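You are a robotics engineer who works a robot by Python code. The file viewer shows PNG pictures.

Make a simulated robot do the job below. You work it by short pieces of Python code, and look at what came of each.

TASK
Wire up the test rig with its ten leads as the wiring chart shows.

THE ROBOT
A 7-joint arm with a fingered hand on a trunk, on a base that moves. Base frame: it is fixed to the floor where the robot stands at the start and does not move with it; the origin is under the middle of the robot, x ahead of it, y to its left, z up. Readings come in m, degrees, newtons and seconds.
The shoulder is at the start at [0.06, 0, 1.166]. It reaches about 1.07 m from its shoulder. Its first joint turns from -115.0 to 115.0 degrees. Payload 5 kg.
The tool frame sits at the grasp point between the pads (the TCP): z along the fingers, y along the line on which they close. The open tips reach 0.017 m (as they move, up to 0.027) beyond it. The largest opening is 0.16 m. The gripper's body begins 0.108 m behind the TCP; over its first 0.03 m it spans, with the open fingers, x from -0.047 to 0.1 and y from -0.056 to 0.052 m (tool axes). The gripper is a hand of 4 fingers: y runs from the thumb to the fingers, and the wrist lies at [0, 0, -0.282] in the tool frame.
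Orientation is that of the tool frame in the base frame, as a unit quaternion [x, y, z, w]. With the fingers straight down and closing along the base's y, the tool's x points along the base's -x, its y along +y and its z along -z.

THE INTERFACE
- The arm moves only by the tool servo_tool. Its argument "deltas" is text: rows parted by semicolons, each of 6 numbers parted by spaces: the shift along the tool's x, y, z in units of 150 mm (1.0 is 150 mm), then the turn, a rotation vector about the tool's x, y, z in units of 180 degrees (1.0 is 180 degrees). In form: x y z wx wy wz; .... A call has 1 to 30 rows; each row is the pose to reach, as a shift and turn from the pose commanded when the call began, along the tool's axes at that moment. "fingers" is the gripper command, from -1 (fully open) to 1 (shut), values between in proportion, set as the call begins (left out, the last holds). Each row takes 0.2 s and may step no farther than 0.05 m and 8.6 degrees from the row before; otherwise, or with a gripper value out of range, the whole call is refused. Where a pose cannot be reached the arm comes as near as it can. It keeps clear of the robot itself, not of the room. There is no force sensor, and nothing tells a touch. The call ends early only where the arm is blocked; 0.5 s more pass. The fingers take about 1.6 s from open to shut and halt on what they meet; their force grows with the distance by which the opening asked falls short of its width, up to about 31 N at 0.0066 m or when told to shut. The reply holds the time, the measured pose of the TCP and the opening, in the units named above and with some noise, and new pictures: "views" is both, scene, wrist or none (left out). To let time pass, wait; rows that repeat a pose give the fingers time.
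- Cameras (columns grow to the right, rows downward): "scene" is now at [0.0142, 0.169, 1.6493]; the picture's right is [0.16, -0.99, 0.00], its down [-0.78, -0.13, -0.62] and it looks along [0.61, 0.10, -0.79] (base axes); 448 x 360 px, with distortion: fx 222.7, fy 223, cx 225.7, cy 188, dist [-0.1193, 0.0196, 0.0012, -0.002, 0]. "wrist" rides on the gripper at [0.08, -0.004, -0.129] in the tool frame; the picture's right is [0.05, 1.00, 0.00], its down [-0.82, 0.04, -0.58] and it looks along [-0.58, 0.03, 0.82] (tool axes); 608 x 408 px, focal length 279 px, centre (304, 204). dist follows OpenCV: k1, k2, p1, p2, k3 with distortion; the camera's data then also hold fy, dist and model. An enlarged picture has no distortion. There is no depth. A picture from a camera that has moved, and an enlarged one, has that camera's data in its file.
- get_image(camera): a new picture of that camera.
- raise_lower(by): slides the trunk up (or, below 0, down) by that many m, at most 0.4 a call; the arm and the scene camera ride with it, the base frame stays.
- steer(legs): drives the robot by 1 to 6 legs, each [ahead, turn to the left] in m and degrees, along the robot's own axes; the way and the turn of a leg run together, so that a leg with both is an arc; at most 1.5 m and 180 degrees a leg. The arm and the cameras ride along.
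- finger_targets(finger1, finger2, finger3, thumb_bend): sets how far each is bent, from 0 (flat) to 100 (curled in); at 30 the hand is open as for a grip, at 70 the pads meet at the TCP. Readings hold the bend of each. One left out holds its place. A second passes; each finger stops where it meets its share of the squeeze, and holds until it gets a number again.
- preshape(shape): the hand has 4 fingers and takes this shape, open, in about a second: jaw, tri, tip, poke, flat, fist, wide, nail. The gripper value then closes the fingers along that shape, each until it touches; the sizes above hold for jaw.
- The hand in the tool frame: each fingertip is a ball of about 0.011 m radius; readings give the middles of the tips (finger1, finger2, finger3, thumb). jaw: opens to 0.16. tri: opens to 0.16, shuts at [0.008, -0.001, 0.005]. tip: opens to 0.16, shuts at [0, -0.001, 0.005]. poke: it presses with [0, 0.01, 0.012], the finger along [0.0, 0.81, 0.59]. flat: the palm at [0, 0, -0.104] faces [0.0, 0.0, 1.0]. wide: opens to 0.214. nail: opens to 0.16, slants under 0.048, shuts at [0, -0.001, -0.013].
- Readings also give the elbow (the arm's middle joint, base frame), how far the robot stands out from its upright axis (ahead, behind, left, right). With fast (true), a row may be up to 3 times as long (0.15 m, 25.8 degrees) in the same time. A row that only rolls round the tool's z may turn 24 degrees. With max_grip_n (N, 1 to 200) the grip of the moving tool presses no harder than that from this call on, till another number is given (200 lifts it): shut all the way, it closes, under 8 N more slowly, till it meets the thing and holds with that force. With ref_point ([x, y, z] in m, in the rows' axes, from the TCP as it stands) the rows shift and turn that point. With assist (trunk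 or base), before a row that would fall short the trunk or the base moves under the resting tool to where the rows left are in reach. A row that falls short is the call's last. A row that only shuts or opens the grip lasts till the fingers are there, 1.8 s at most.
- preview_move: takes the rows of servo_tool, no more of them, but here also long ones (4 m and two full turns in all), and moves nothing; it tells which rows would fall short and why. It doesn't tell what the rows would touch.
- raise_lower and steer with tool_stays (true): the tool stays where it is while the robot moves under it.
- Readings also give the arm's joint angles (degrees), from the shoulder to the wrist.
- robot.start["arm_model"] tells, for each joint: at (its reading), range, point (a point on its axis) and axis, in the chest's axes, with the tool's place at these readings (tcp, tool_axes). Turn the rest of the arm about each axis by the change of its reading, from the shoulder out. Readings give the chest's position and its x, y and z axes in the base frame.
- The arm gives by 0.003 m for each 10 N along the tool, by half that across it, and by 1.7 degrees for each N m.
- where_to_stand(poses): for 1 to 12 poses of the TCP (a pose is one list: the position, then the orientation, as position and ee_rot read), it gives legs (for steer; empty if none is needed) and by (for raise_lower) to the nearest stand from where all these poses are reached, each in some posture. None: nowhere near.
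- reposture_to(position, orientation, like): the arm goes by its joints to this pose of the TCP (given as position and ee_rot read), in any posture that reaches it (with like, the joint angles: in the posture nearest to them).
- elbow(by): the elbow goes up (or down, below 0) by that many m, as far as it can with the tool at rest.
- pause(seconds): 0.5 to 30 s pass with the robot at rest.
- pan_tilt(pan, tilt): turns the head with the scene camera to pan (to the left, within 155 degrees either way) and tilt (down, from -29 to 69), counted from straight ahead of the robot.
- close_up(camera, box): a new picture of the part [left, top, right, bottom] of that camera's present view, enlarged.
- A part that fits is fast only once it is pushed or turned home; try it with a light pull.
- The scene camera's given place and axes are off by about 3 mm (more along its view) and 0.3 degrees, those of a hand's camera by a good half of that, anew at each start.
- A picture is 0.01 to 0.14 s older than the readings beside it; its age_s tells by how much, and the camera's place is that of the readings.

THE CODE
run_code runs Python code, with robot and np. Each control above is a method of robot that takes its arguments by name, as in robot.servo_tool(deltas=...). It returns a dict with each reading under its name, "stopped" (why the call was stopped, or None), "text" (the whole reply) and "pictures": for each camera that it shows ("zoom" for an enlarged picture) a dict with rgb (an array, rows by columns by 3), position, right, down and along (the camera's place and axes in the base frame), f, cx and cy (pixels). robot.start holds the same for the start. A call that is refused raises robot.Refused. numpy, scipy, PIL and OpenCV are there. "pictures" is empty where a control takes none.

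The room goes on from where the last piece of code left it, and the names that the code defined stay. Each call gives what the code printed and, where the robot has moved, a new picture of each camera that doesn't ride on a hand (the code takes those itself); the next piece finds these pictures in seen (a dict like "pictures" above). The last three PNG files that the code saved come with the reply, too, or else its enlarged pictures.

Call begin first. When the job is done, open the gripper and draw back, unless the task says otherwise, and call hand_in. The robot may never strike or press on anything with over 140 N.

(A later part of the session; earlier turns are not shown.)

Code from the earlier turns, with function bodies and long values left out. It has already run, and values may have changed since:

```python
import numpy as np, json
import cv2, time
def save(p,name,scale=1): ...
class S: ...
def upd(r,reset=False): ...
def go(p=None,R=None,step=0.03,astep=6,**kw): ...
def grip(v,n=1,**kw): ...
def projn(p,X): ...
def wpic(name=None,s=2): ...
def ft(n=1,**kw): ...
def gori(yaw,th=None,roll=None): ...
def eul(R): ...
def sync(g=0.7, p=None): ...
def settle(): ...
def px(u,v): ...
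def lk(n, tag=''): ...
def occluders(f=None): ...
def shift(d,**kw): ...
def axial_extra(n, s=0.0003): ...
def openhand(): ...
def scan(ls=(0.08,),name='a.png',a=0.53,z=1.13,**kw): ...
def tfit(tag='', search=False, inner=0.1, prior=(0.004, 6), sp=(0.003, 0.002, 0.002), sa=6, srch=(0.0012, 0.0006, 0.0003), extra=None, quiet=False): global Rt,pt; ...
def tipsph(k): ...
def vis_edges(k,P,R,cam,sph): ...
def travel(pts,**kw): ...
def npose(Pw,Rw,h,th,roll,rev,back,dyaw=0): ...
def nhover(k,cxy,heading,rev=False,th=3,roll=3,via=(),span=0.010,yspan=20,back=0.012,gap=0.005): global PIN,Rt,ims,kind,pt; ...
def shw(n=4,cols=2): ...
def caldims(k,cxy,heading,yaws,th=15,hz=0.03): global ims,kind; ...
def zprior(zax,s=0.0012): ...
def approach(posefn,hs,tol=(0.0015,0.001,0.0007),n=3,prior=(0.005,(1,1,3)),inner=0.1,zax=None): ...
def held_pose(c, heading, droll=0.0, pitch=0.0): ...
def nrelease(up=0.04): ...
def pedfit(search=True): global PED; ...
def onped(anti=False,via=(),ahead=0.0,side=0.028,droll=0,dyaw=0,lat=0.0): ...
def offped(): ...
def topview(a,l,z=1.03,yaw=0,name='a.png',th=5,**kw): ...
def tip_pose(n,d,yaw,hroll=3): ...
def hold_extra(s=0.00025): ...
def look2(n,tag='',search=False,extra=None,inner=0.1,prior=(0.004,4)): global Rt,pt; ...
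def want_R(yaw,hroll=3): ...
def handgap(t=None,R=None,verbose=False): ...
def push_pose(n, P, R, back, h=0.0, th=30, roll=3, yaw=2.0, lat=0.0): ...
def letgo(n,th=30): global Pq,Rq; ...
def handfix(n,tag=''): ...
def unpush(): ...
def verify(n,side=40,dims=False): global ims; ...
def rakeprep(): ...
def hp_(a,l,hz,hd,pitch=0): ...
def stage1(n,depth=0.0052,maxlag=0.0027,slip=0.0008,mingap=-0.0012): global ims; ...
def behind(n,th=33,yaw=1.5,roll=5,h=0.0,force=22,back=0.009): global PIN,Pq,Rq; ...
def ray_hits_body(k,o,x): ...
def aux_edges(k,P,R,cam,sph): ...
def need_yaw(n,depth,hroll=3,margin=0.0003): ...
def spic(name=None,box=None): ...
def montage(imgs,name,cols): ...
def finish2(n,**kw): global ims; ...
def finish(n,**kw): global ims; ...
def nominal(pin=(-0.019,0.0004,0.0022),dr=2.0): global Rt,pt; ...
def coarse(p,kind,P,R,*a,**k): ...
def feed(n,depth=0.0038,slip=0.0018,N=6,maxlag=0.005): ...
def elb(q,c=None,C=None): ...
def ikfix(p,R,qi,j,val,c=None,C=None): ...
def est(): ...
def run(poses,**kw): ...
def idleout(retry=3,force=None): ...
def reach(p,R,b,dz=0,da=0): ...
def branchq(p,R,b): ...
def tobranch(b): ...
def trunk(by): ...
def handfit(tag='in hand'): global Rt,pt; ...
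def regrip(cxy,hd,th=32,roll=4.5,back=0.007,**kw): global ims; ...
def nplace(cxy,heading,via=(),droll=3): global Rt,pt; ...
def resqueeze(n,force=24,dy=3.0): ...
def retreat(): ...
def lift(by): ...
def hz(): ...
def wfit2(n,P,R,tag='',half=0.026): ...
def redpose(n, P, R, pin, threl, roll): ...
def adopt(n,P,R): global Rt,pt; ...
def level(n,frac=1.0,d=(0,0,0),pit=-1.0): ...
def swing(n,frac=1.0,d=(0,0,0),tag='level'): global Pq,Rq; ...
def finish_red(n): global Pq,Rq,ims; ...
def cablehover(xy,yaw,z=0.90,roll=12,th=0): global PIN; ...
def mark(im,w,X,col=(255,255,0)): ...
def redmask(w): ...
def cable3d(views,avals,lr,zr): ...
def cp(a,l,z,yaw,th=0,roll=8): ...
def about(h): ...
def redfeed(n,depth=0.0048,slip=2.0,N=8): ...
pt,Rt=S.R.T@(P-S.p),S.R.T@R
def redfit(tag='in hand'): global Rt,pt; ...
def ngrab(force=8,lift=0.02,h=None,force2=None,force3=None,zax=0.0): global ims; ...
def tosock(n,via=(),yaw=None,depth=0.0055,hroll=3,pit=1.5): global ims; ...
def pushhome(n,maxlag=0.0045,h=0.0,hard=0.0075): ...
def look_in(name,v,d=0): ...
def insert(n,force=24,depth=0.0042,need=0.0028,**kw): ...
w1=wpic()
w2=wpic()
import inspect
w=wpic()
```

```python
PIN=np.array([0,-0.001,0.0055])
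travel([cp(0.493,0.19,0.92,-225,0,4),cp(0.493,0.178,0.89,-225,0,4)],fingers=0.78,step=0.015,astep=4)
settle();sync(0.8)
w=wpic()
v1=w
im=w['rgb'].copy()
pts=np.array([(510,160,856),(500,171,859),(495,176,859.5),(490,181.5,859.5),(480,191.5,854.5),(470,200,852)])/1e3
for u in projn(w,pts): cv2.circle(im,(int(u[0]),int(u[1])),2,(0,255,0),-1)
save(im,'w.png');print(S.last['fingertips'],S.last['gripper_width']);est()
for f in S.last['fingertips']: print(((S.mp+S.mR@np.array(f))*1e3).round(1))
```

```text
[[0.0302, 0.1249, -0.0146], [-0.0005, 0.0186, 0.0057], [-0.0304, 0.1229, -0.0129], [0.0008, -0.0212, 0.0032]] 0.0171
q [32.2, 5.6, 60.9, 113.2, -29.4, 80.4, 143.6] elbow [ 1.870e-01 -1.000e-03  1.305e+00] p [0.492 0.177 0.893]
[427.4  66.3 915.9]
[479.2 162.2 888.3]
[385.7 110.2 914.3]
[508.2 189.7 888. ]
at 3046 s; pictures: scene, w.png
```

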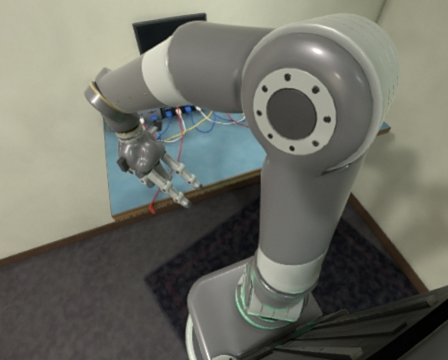

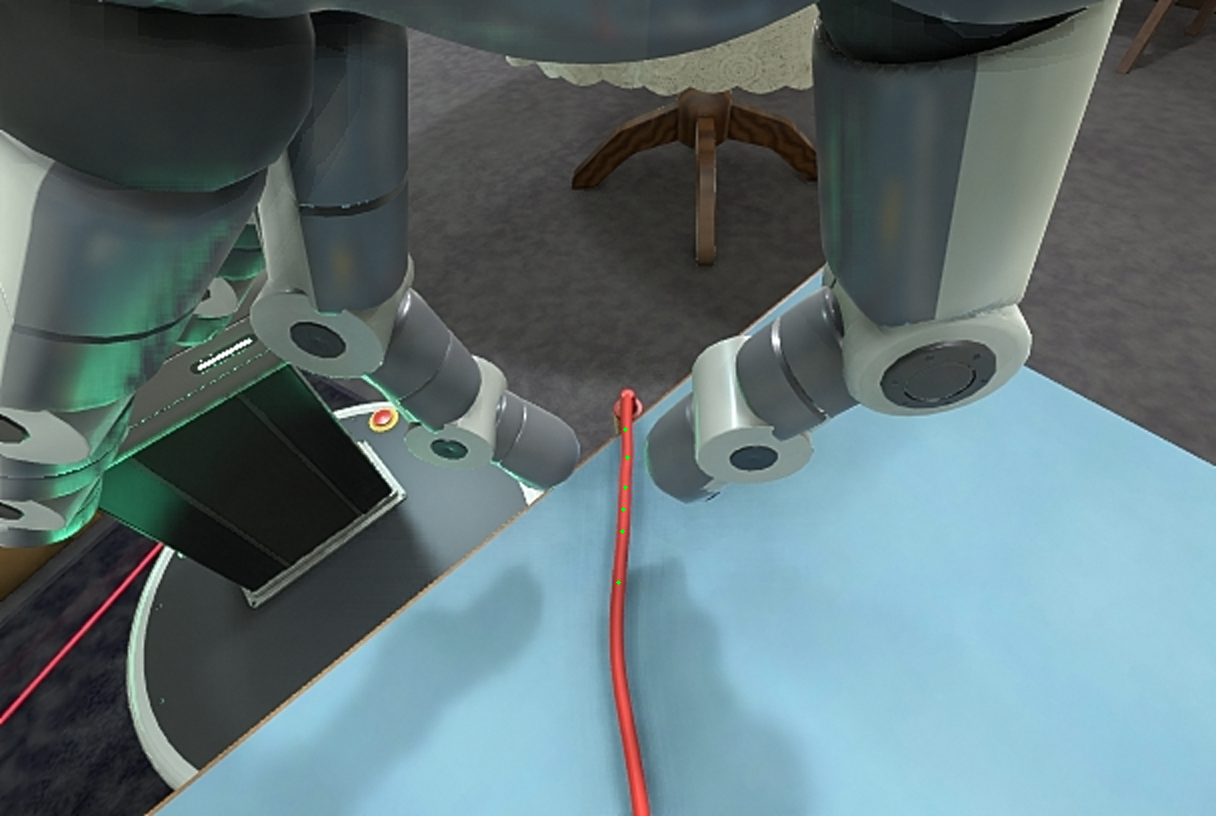

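```python
def tipsW():
    return np.array([S.mp+S.mR@np.array(f) for f in S.last['fingertips']])
go(*cp(0.4925,0.1785,0.868,-225,0,3),step=0.008);settle()
print((tipsW()*1e3).round(1))
go(*cp(0.4925,0.1785,0.8635,-225,0,3),step=0.003);settle()
print((tipsW()*1e3).round(1))
w=wpic();save(w['rgb'],'w0.png')
grip(1.0,2,max_grip_n=10)
print(S.last['gripper_width'],(tipsW()*1e3).round(1))
w=wpic();save(w['rgb'],'w.png')
```

```text
[[426.4  66.7 895.3]
 [479.6 162.4 869.6]
 [385.1 111.1 893.4]
 [508.8 189.6 870.1]]
[[426.3  67.3 890.8]
 [479.5 163.1 865.4]
 [385.  111.7 888.9]
 [508.7 190.2 866. ]]
0.0001 [[432.2  72.2 885. ]
 [485.8 169.  862.9]
 [389.8 116.2 884.4]
 [502.4 184.7 865.2]]
at 3051 s; pictures: scene, w0.png, w.png
```

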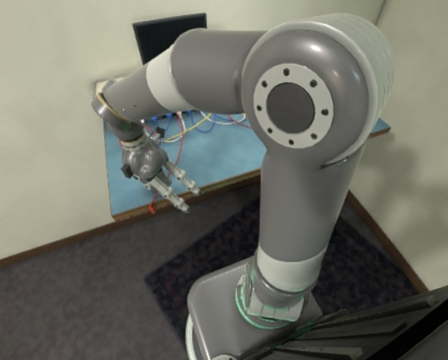

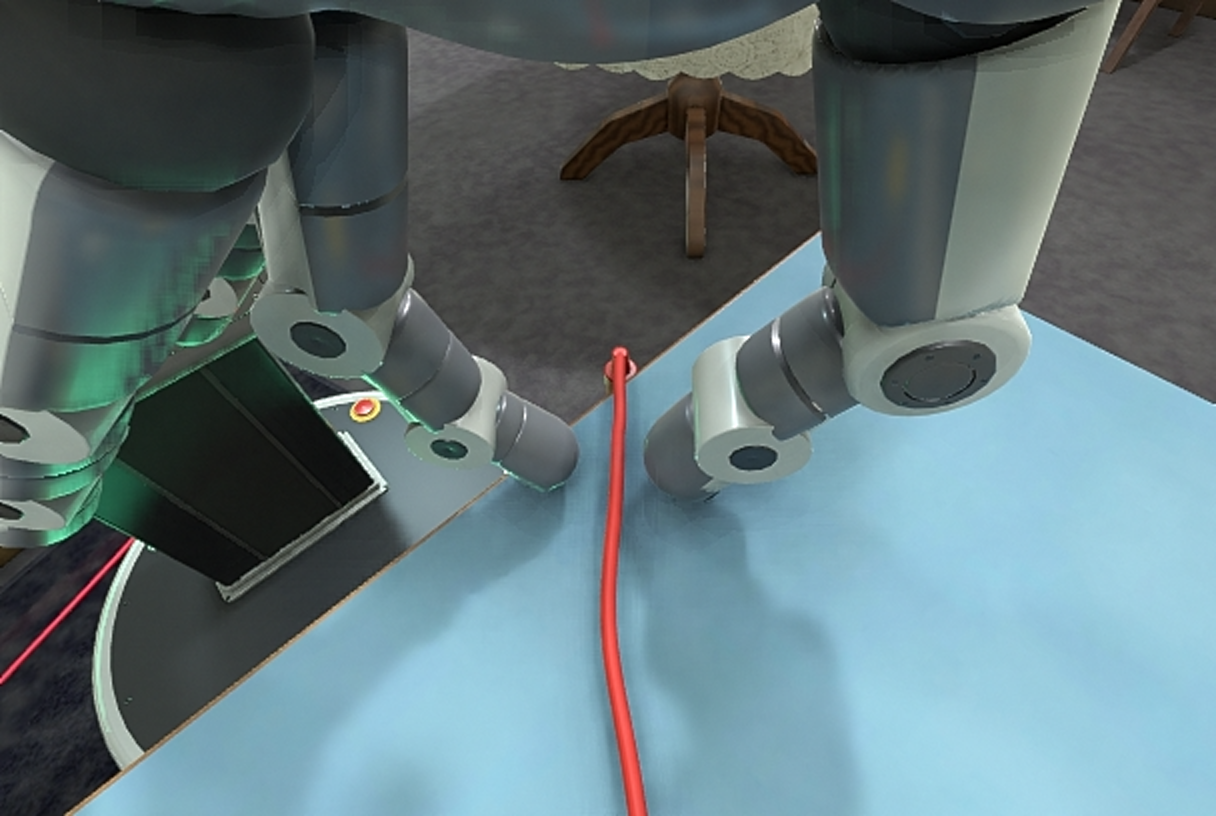

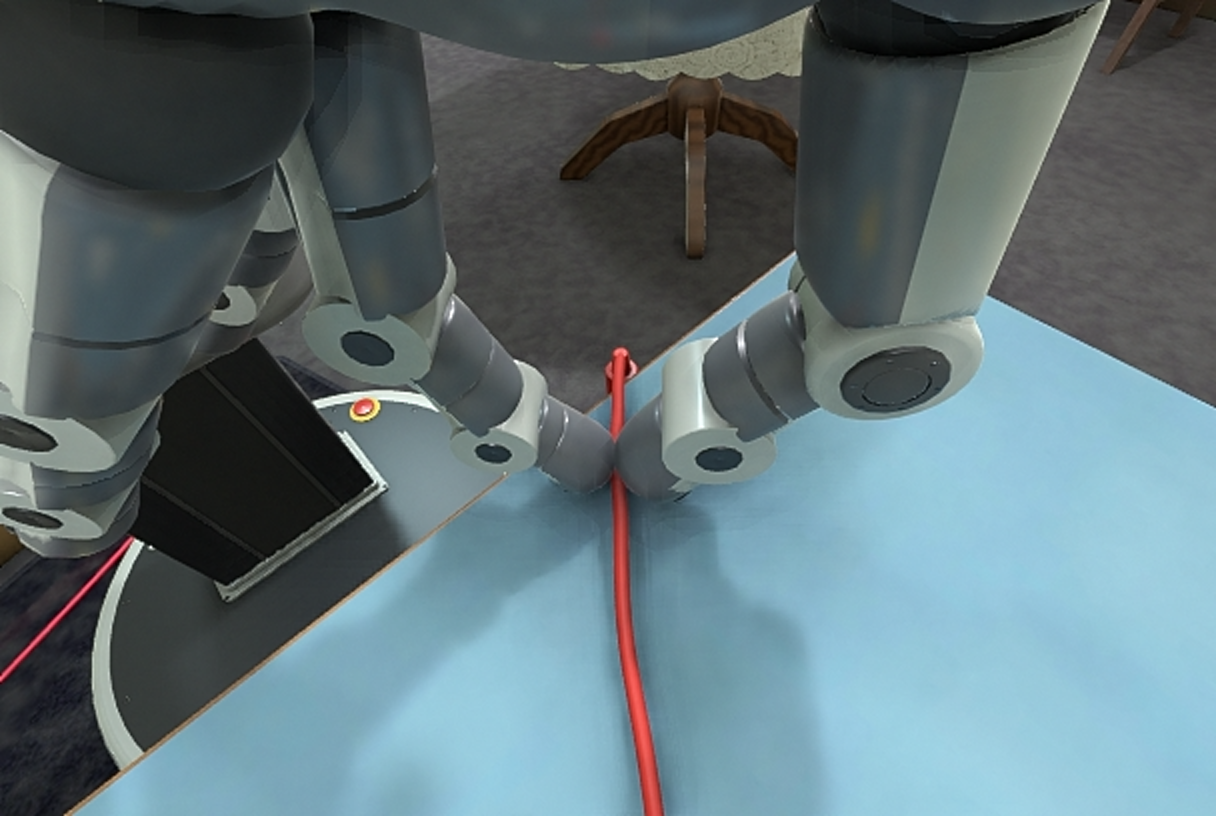

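```python
go(S.p+[0,0,0.008],step=0.004);settle()
w=wpic();save(w['rgb'][100:330,180:440].repeat(4,0).repeat(4,1),'w.png');print(S.last['gripper_width'],(tipsW()*1e3).round(1))
spic('s.png',box=[110,150,210,230]);
```

```text
0.0001 [[446.3  87.  877.4]
 [486.1 168.7 870. ]
 [396.4 122.3 883. ]
 [501.6 183.8 872.1]]
at 3052 s; pictures: scene, w.png, s.png
```

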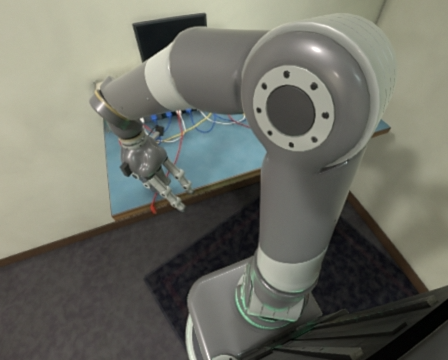

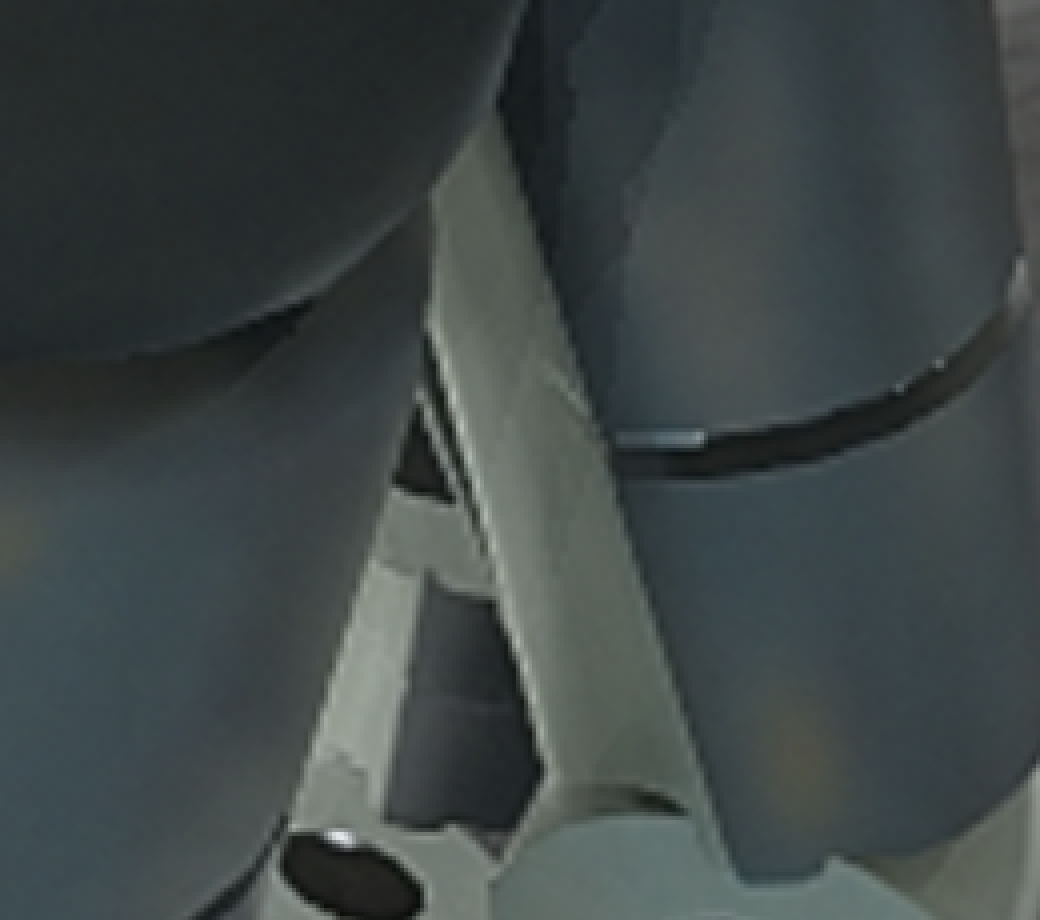

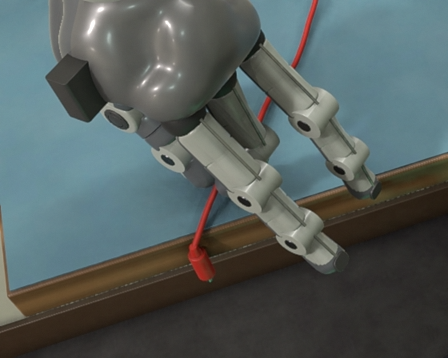

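```python
save(w['rgb'],'w.png');print(w['rgb'].shape)
```

```text
(816, 1216, 3)
at 3052 s; pictures: w.png
```

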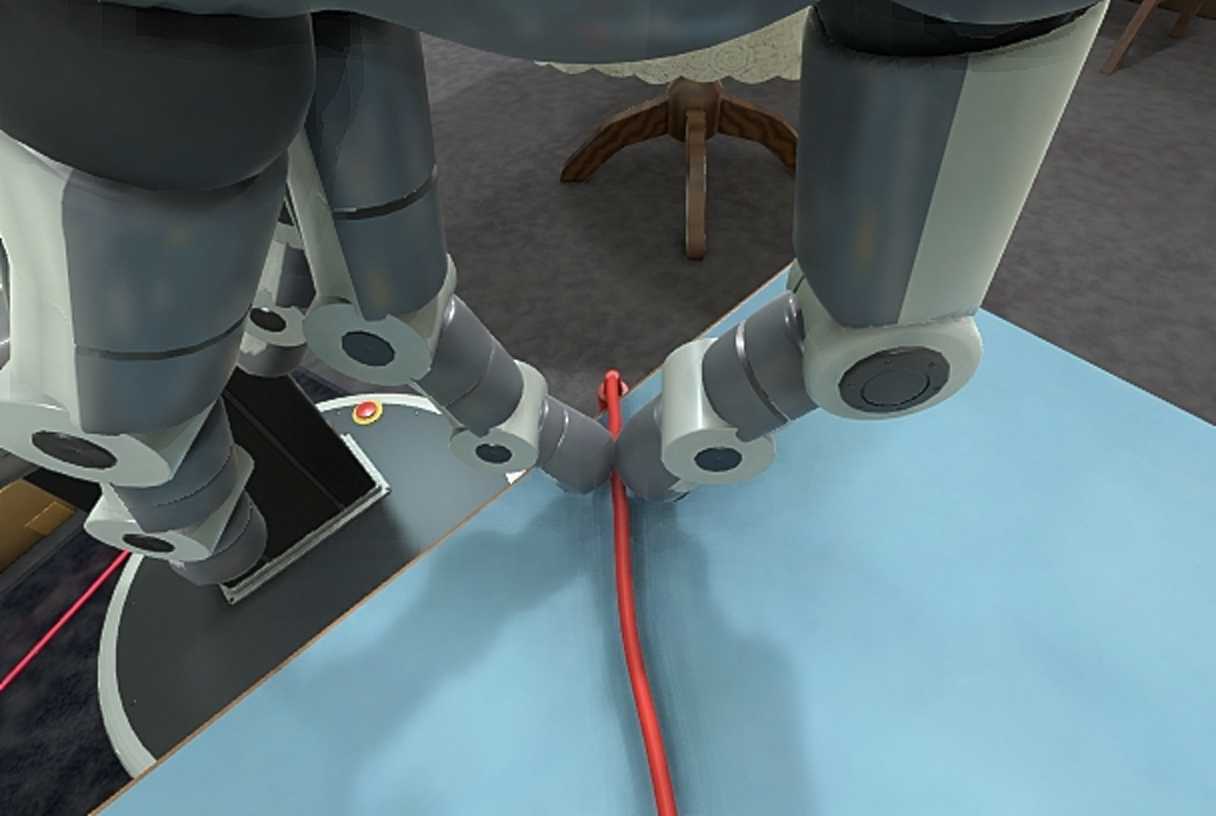

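```python
ft(1,finger1=0,finger3=0)
go(S.p+[0,0,0.015],step=0.004);settle()
w=wpic();save(w['rgb'],'w.png');print(S.last['gripper_width'],S.last['bend'],(tipsW()*1e3).round(1))
spic('s.png',box=[110,150,210,230]);
```

```text
0.1295 [0.0, 70.0, 17.0, 70.0] [[423.6  66.3 915. ]
 [485.1 168.8 884.9]
 [395.4 122.4 897.9]
 [500.6 183.9 887. ]]
at 3056 s; pictures: scene, w.png, s.png
```

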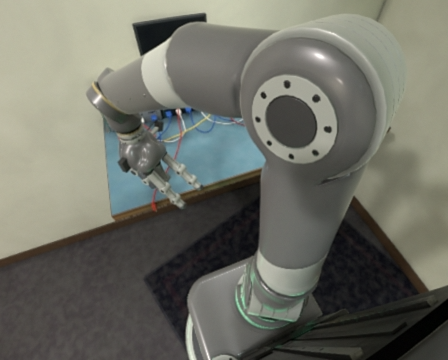

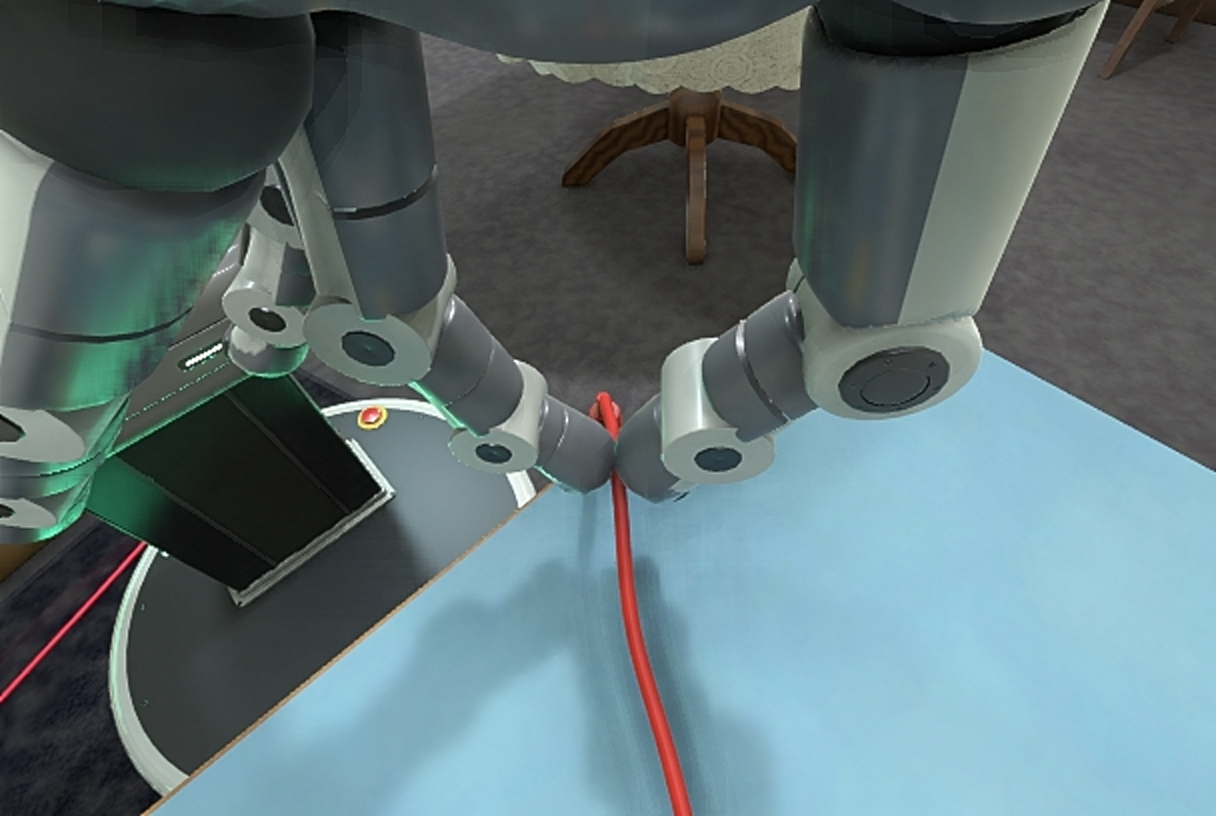

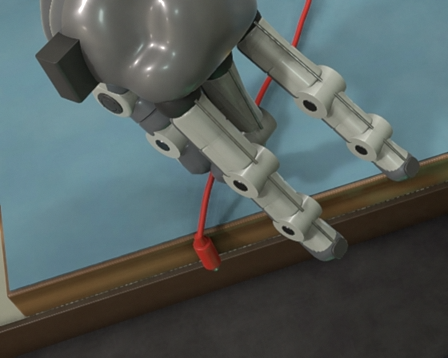

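```python
go(*cp(0.4925,0.1785,0.955,-225,0,3),step=0.005);settle()
w=wpic();save(w['rgb'],'w.png');print(S.last['bend'],(tipsW()*1e3).round(1))
spic('s.png',box=[100,130,220,230]);
```

```text
[0.0, 70.0, 17.0, 70.0] [[424.7  68.6 984.1]
 [486.3 171.  953.7]
 [396.5 124.8 966.9]
 [501.8 186.  955.7]]
at 3063 s; pictures: scene, w.png, s.png
```

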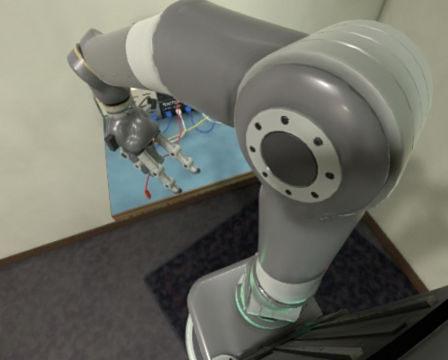

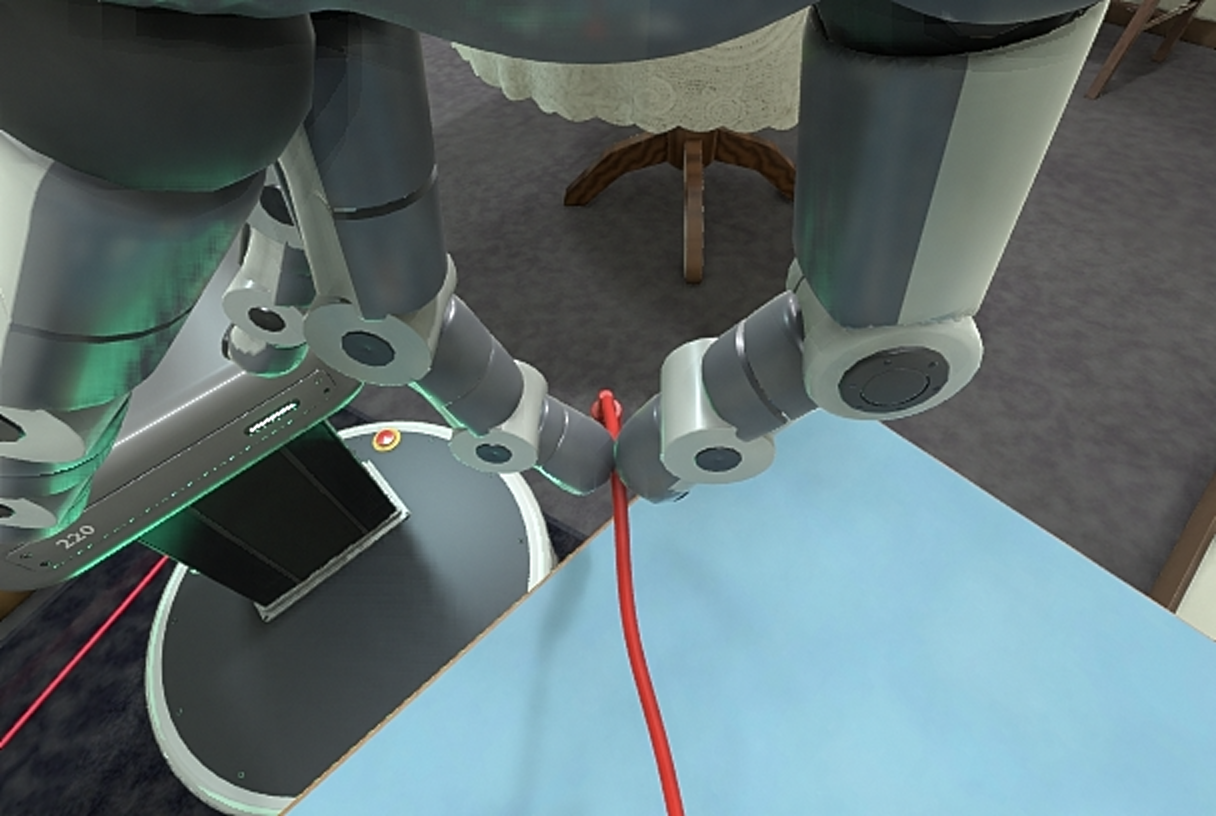

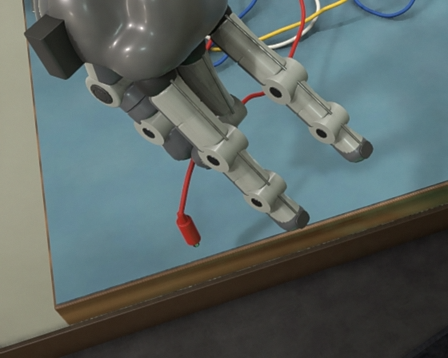

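```python
def arcp(phi,r,z,dy=0,th=0,roll=3):
    f=np.radians(phi);return cp(0.815-r*np.cos(f),0.033-r*np.sin(f),z,-180+phi+dy,th,roll)
pts=[arcp(-20,0.345,0.957,-17),arcp(-10,0.342,0.957,-10),arcp(0,0.342,0.957,-4),arcp(12,0.342,0.957),arcp(25,0.342,0.957),arcp(38,0.342,0.957),arcp(50,0.342,0.957),arcp(60,0.342,0.957)]
travel(pts,step=0.008,astep=2.5);settle()
w=wpic();save(w['rgb'],'w.png');print(S.last['bend'],(tipsW()*1e3).round(1));est()
spic('s.png',box=[150,60,390,252]);
```

```text
[0.0, 70.0, 17.0, 70.0] [[ 767.8 -302.5  986.9]
 [ 652.1 -270.2  957.3]
 [ 720.8 -344.3  969.8]
 [ 634.4 -258.5  958.2]]
q [42.5, 22.3, 21.1, 78.5, -36.2, 92.7, -18.3] elbow [ 0.267 -0.111  1.266] p [ 0.645 -0.264  0.963]
at 3081 s; pictures: scene, w.png, s.png
```

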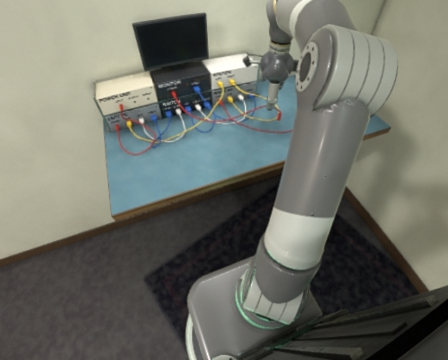

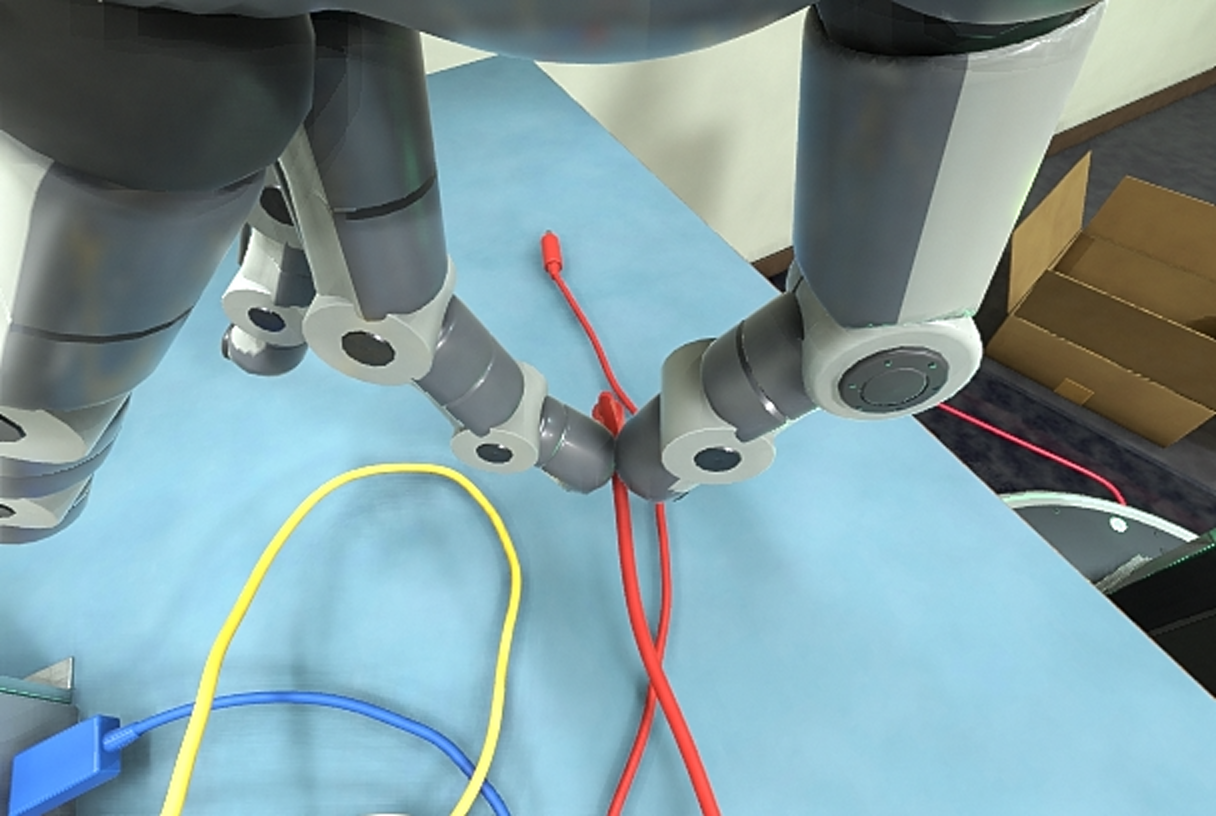

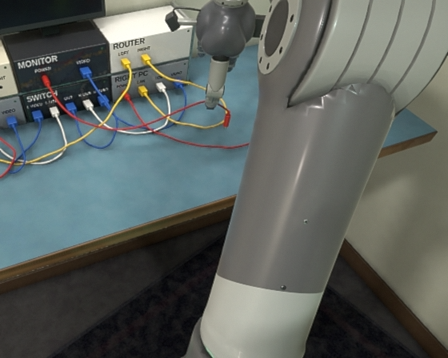

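```python
travel([arcp(54,0.345,0.957),arcp(48,0.35,0.95),arcp(48,0.35,0.93)],step=0.008,astep=2.5);settle()
w=wpic();save(w['rgb'],'w0.png')
travel([arcp(48,0.338,0.915),arcp(48,0.325,0.895),arcp(48,0.318,0.878)],step=0.005,astep=2.5);settle()
w=wpic();save(w['rgb'],'w.png');print(S.last['bend'],(tipsW()*1e3).round(1));est()
spic('s.png',box=[200,70,320,166]);
```

```text
[0.0, 70.0, 17.0, 70.0] [[ 714.4 -267.3  907.8]
 [ 608.  -211.8  877.8]
 [ 659.8 -298.5  890.5]
 [ 593.1 -196.7  878.7]]
q [39.9, 15.1, 19.9, 100.1, -27.8, 74.1, 4.5] elbow [ 0.235 -0.078  1.283] p [ 0.603 -0.204  0.884]
at 3089 s; pictures: scene, w0.png, w.png, s.png
```

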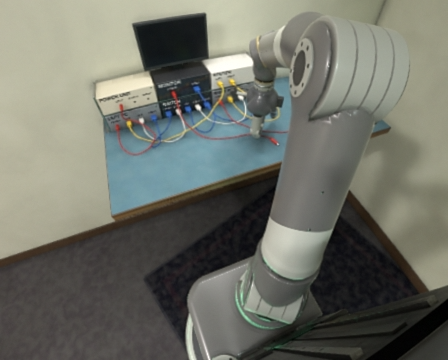

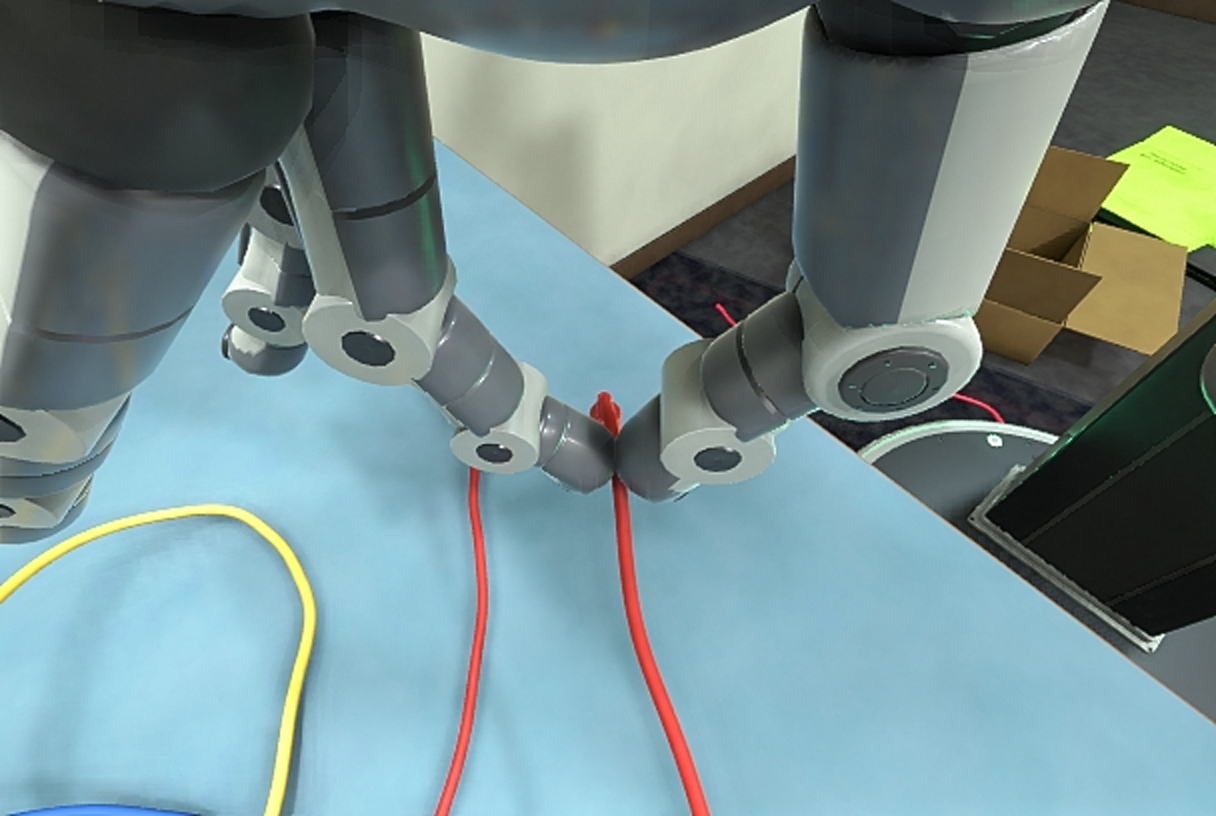

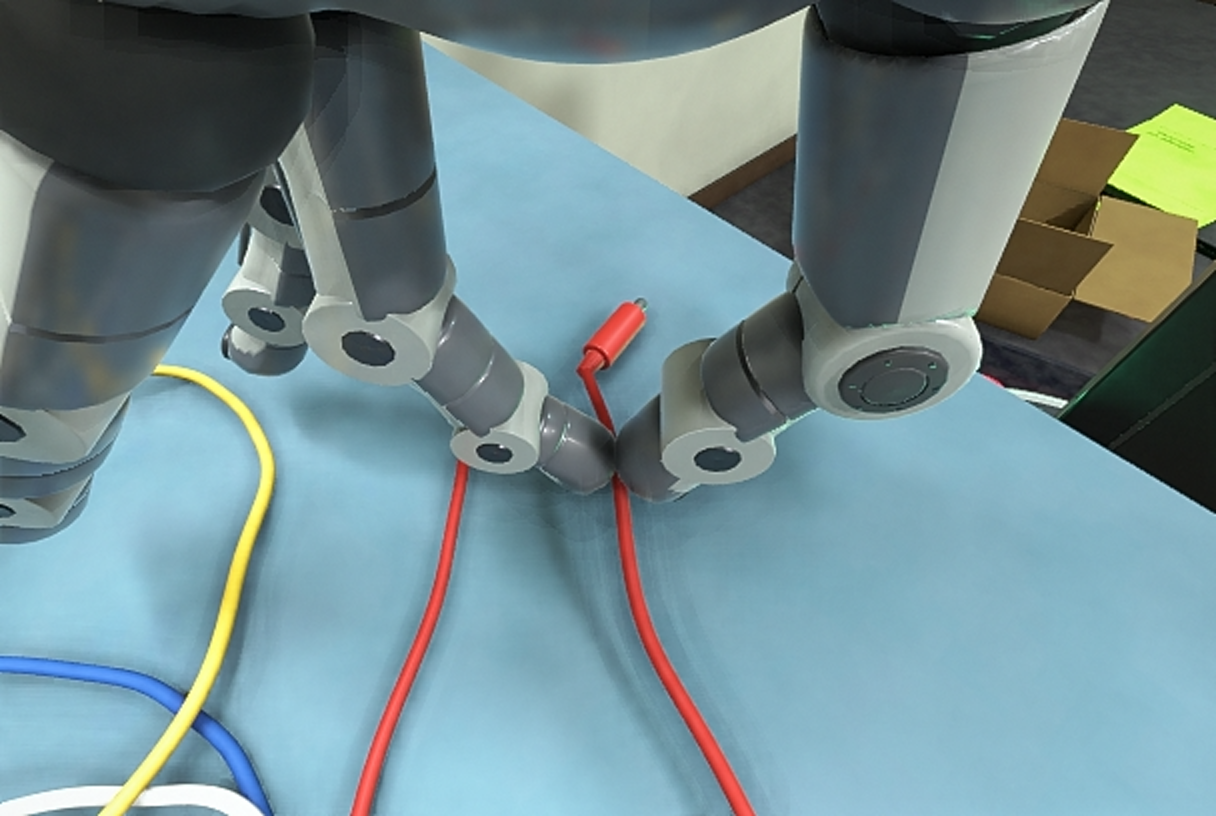

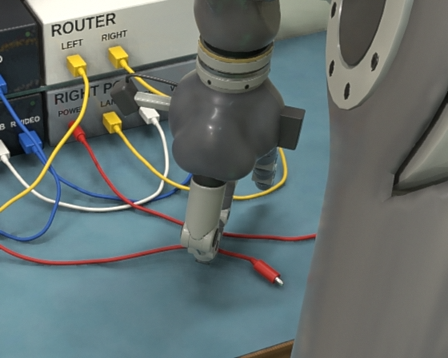

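```python
travel([arcp(49,0.325,0.868),arcp(50,0.33,0.865)],step=0.004,astep=2.5);settle()
w=wpic();save(w['rgb'],'w0.png')
grip(0.9,2,max_grip_n=200);settle();upd(robot.pause(seconds=1.0))
w=wpic();save(w['rgb'],'w.png');print(S.last['bend'],(tipsW()*1e3).round(1));est()
```

```text
[2.0, 68.0, 1.0, 68.0] [[ 714.9 -276.9  890.7]
 [ 614.4 -231.9  865.1]
 [ 678.2 -324.1  891.8]
 [ 590.4 -211.4  865.6]]
q [41.0, 16.9, 19.4, 99.7, -27.6, 72.5, 1.5] elbow [ 0.244 -0.085  1.281] p [ 0.603 -0.22   0.871]
at 3094 s; pictures: scene, w0.png, w.png
```

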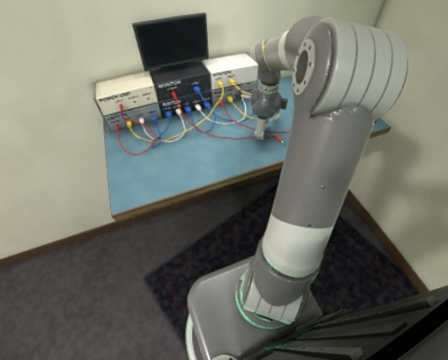

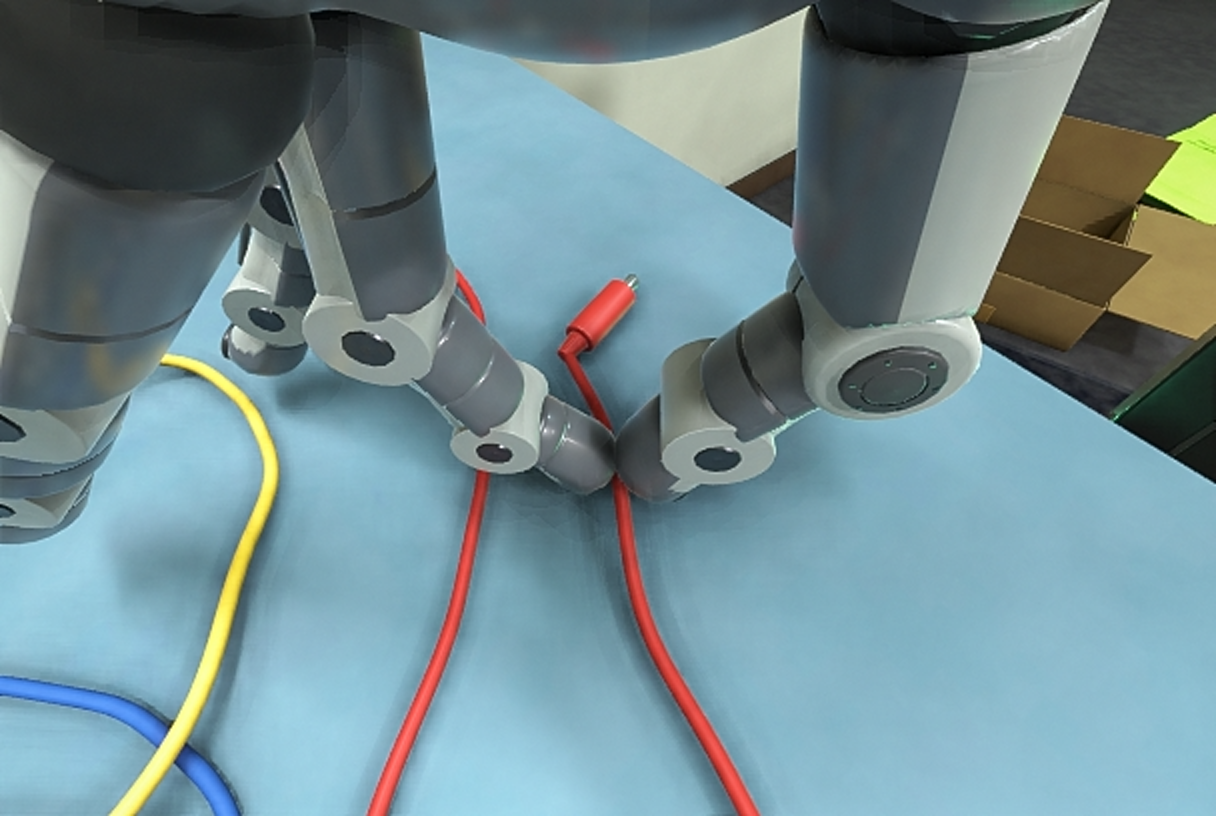

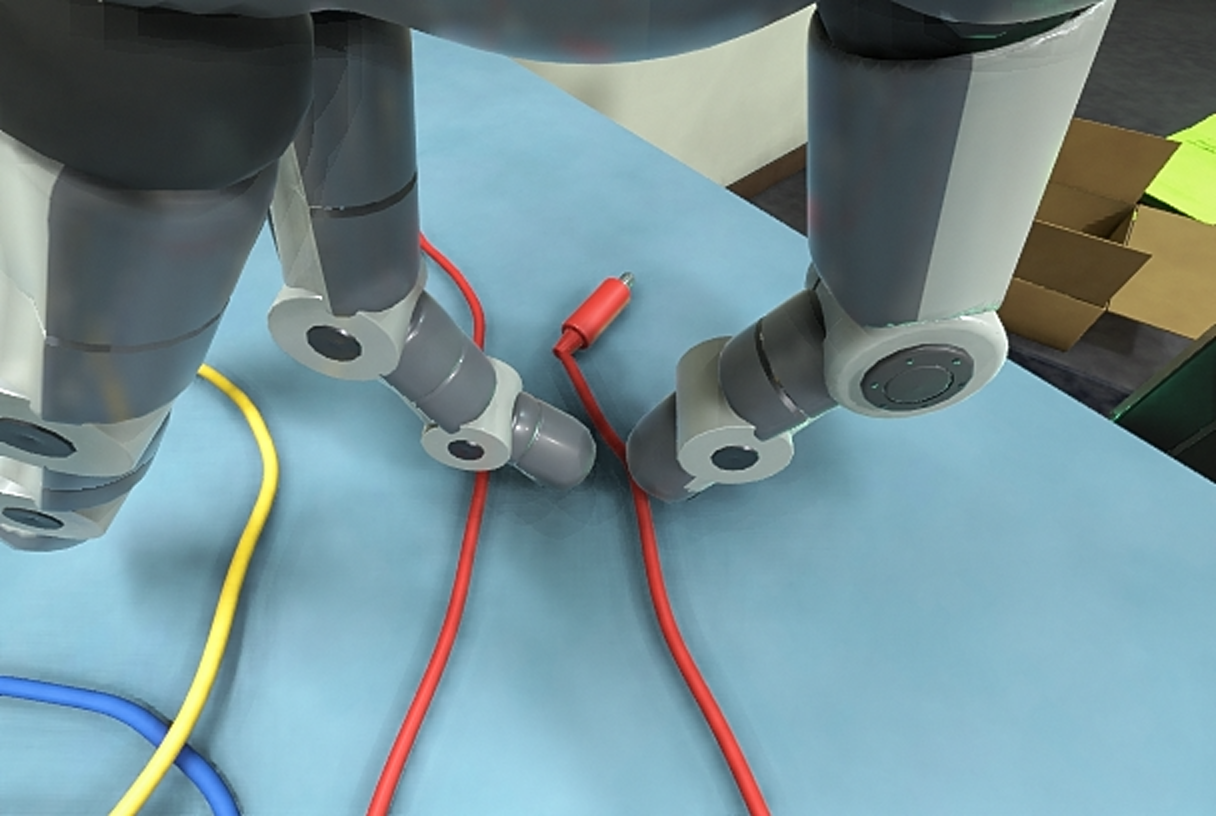

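```python
ims=[]
for k in range(3):
    go(S.p+S.R@[0,-0.008,0]*np.array([1,1,0]),step=0.002);settle()
    w=wpic();ims.append(w['rgb'][200:700,400:900])
save(np.hstack(ims),'w.png')
```

```text
at 3099 s; pictures: scene, w.png
```

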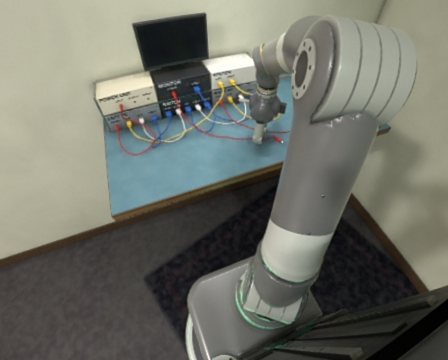

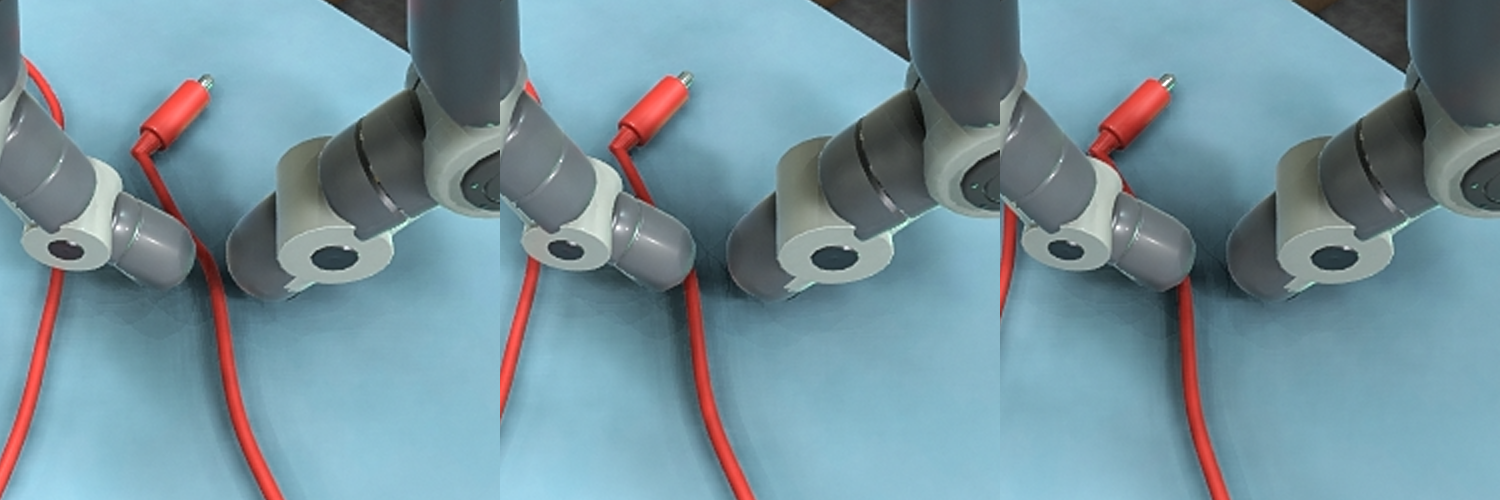

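```python
go(S.p+S.R@[0,0.006,0]*np.array([1,1,0])+[0,0,0.004],step=0.003)
go(S.p+[0,0,0.07],step=0.01)
o=topview(0.56,-0.27,z=0.99,yaw=-150,name='a.png',arange=(0.44,0.86),lrange=(0.1,-0.56),res=0.0006)
save(S.ov['rgb'],'w.png');est()
```

```text
locate: too few 0
q [40.7, 14.4, 13.5, 85.2, -38.7, 100.5, 3.1] elbow [ 0.229 -0.08   1.29 ] p [ 0.558 -0.272  0.988]
at 3105 s; pictures: scene, a.png, w.png
```

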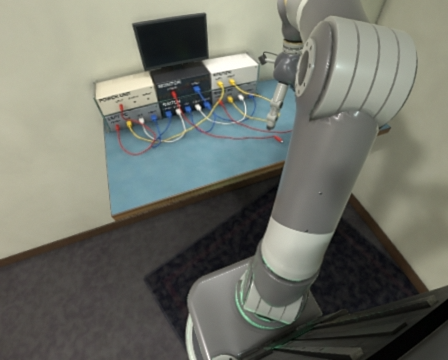

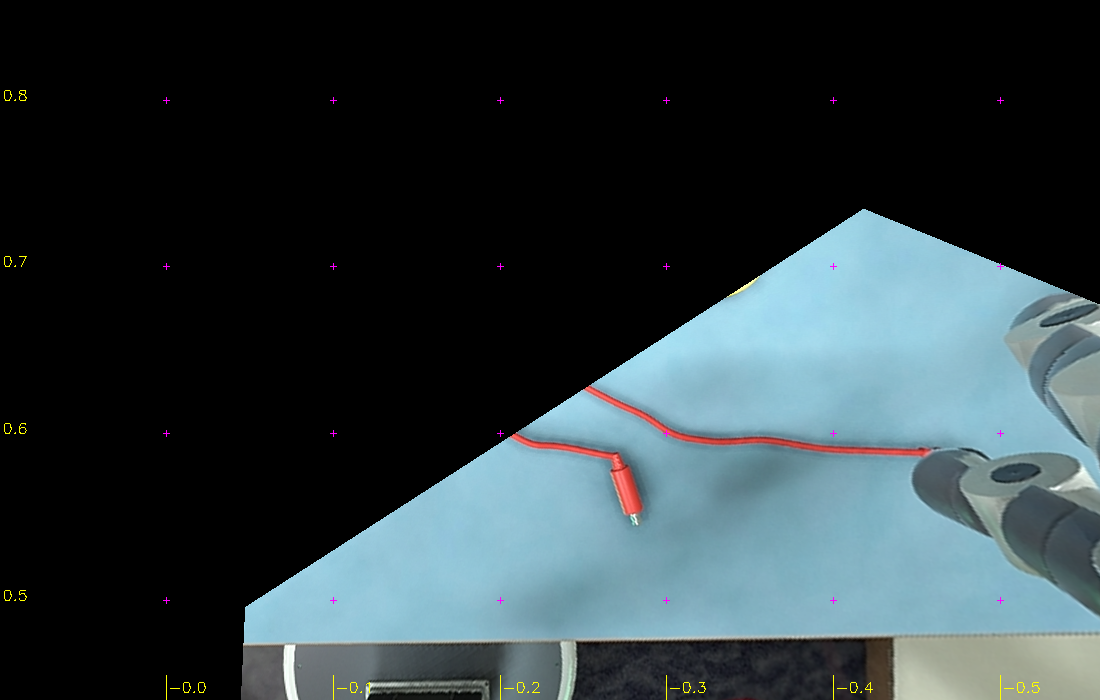

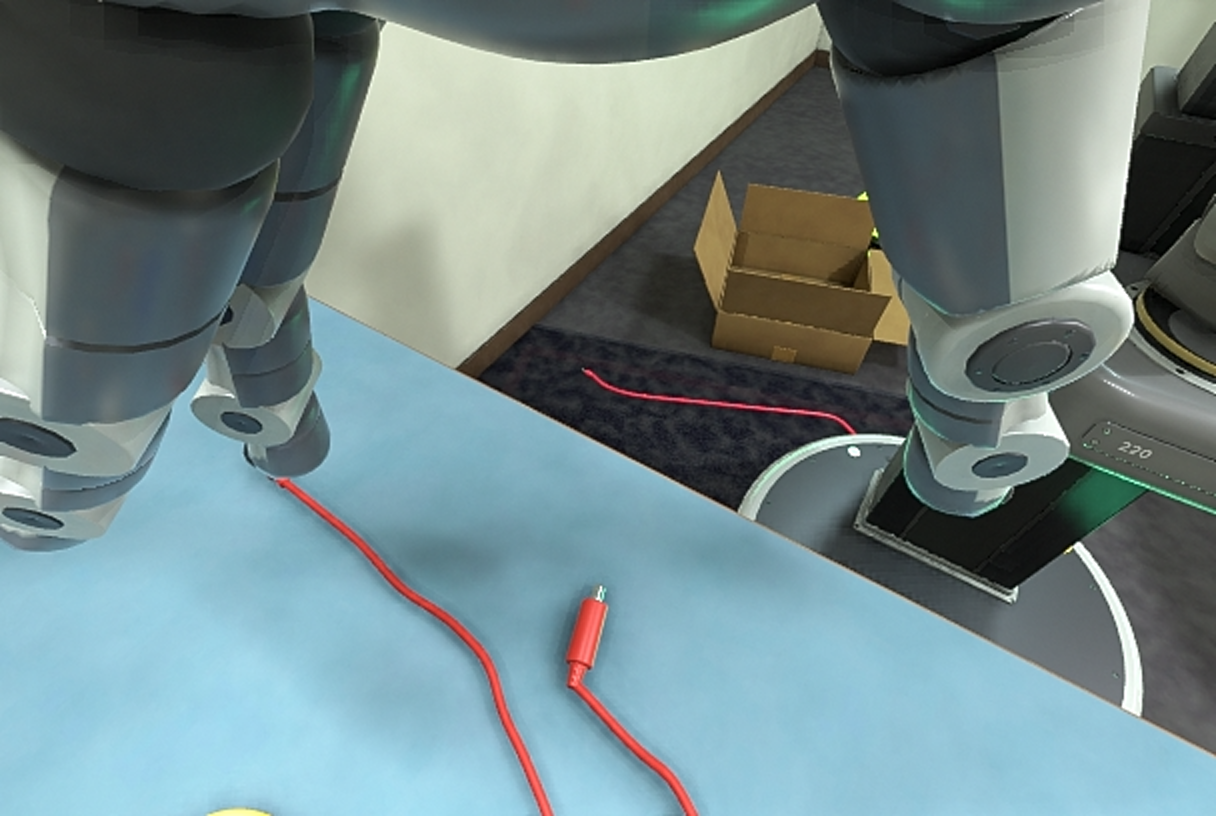

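```python
nhover('red',(0.565,-0.276),-162.5,th=17,roll=1.5,back=0.0075)
shw();est();print(eul(S.R@Rt).round(1),((S.p+S.R@pt)*1e3).round(1))
w=wpic();save(w['rgb'],'w.png')
```

```text
seen at [ 0.569  -0.2764  0.8562] ypr [-161.4    0.3   -0. ] PIN [-17.5  -0.3  39.5] f [-19.7  19.4  50.3] th [-21.3 -28.3  51.1] inl 106/111 sd 0.3
q [35.4, 25.5, 13.6, 84.9, -48.1, 99.8, 24.2] elbow [ 0.291 -0.106  1.252] p [ 0.572 -0.276  0.895]
[-161.4    0.3   -0. ] [ 556.2 -280.7  856.1]
at 3107 s; pictures: scene, a.png, w.png
```

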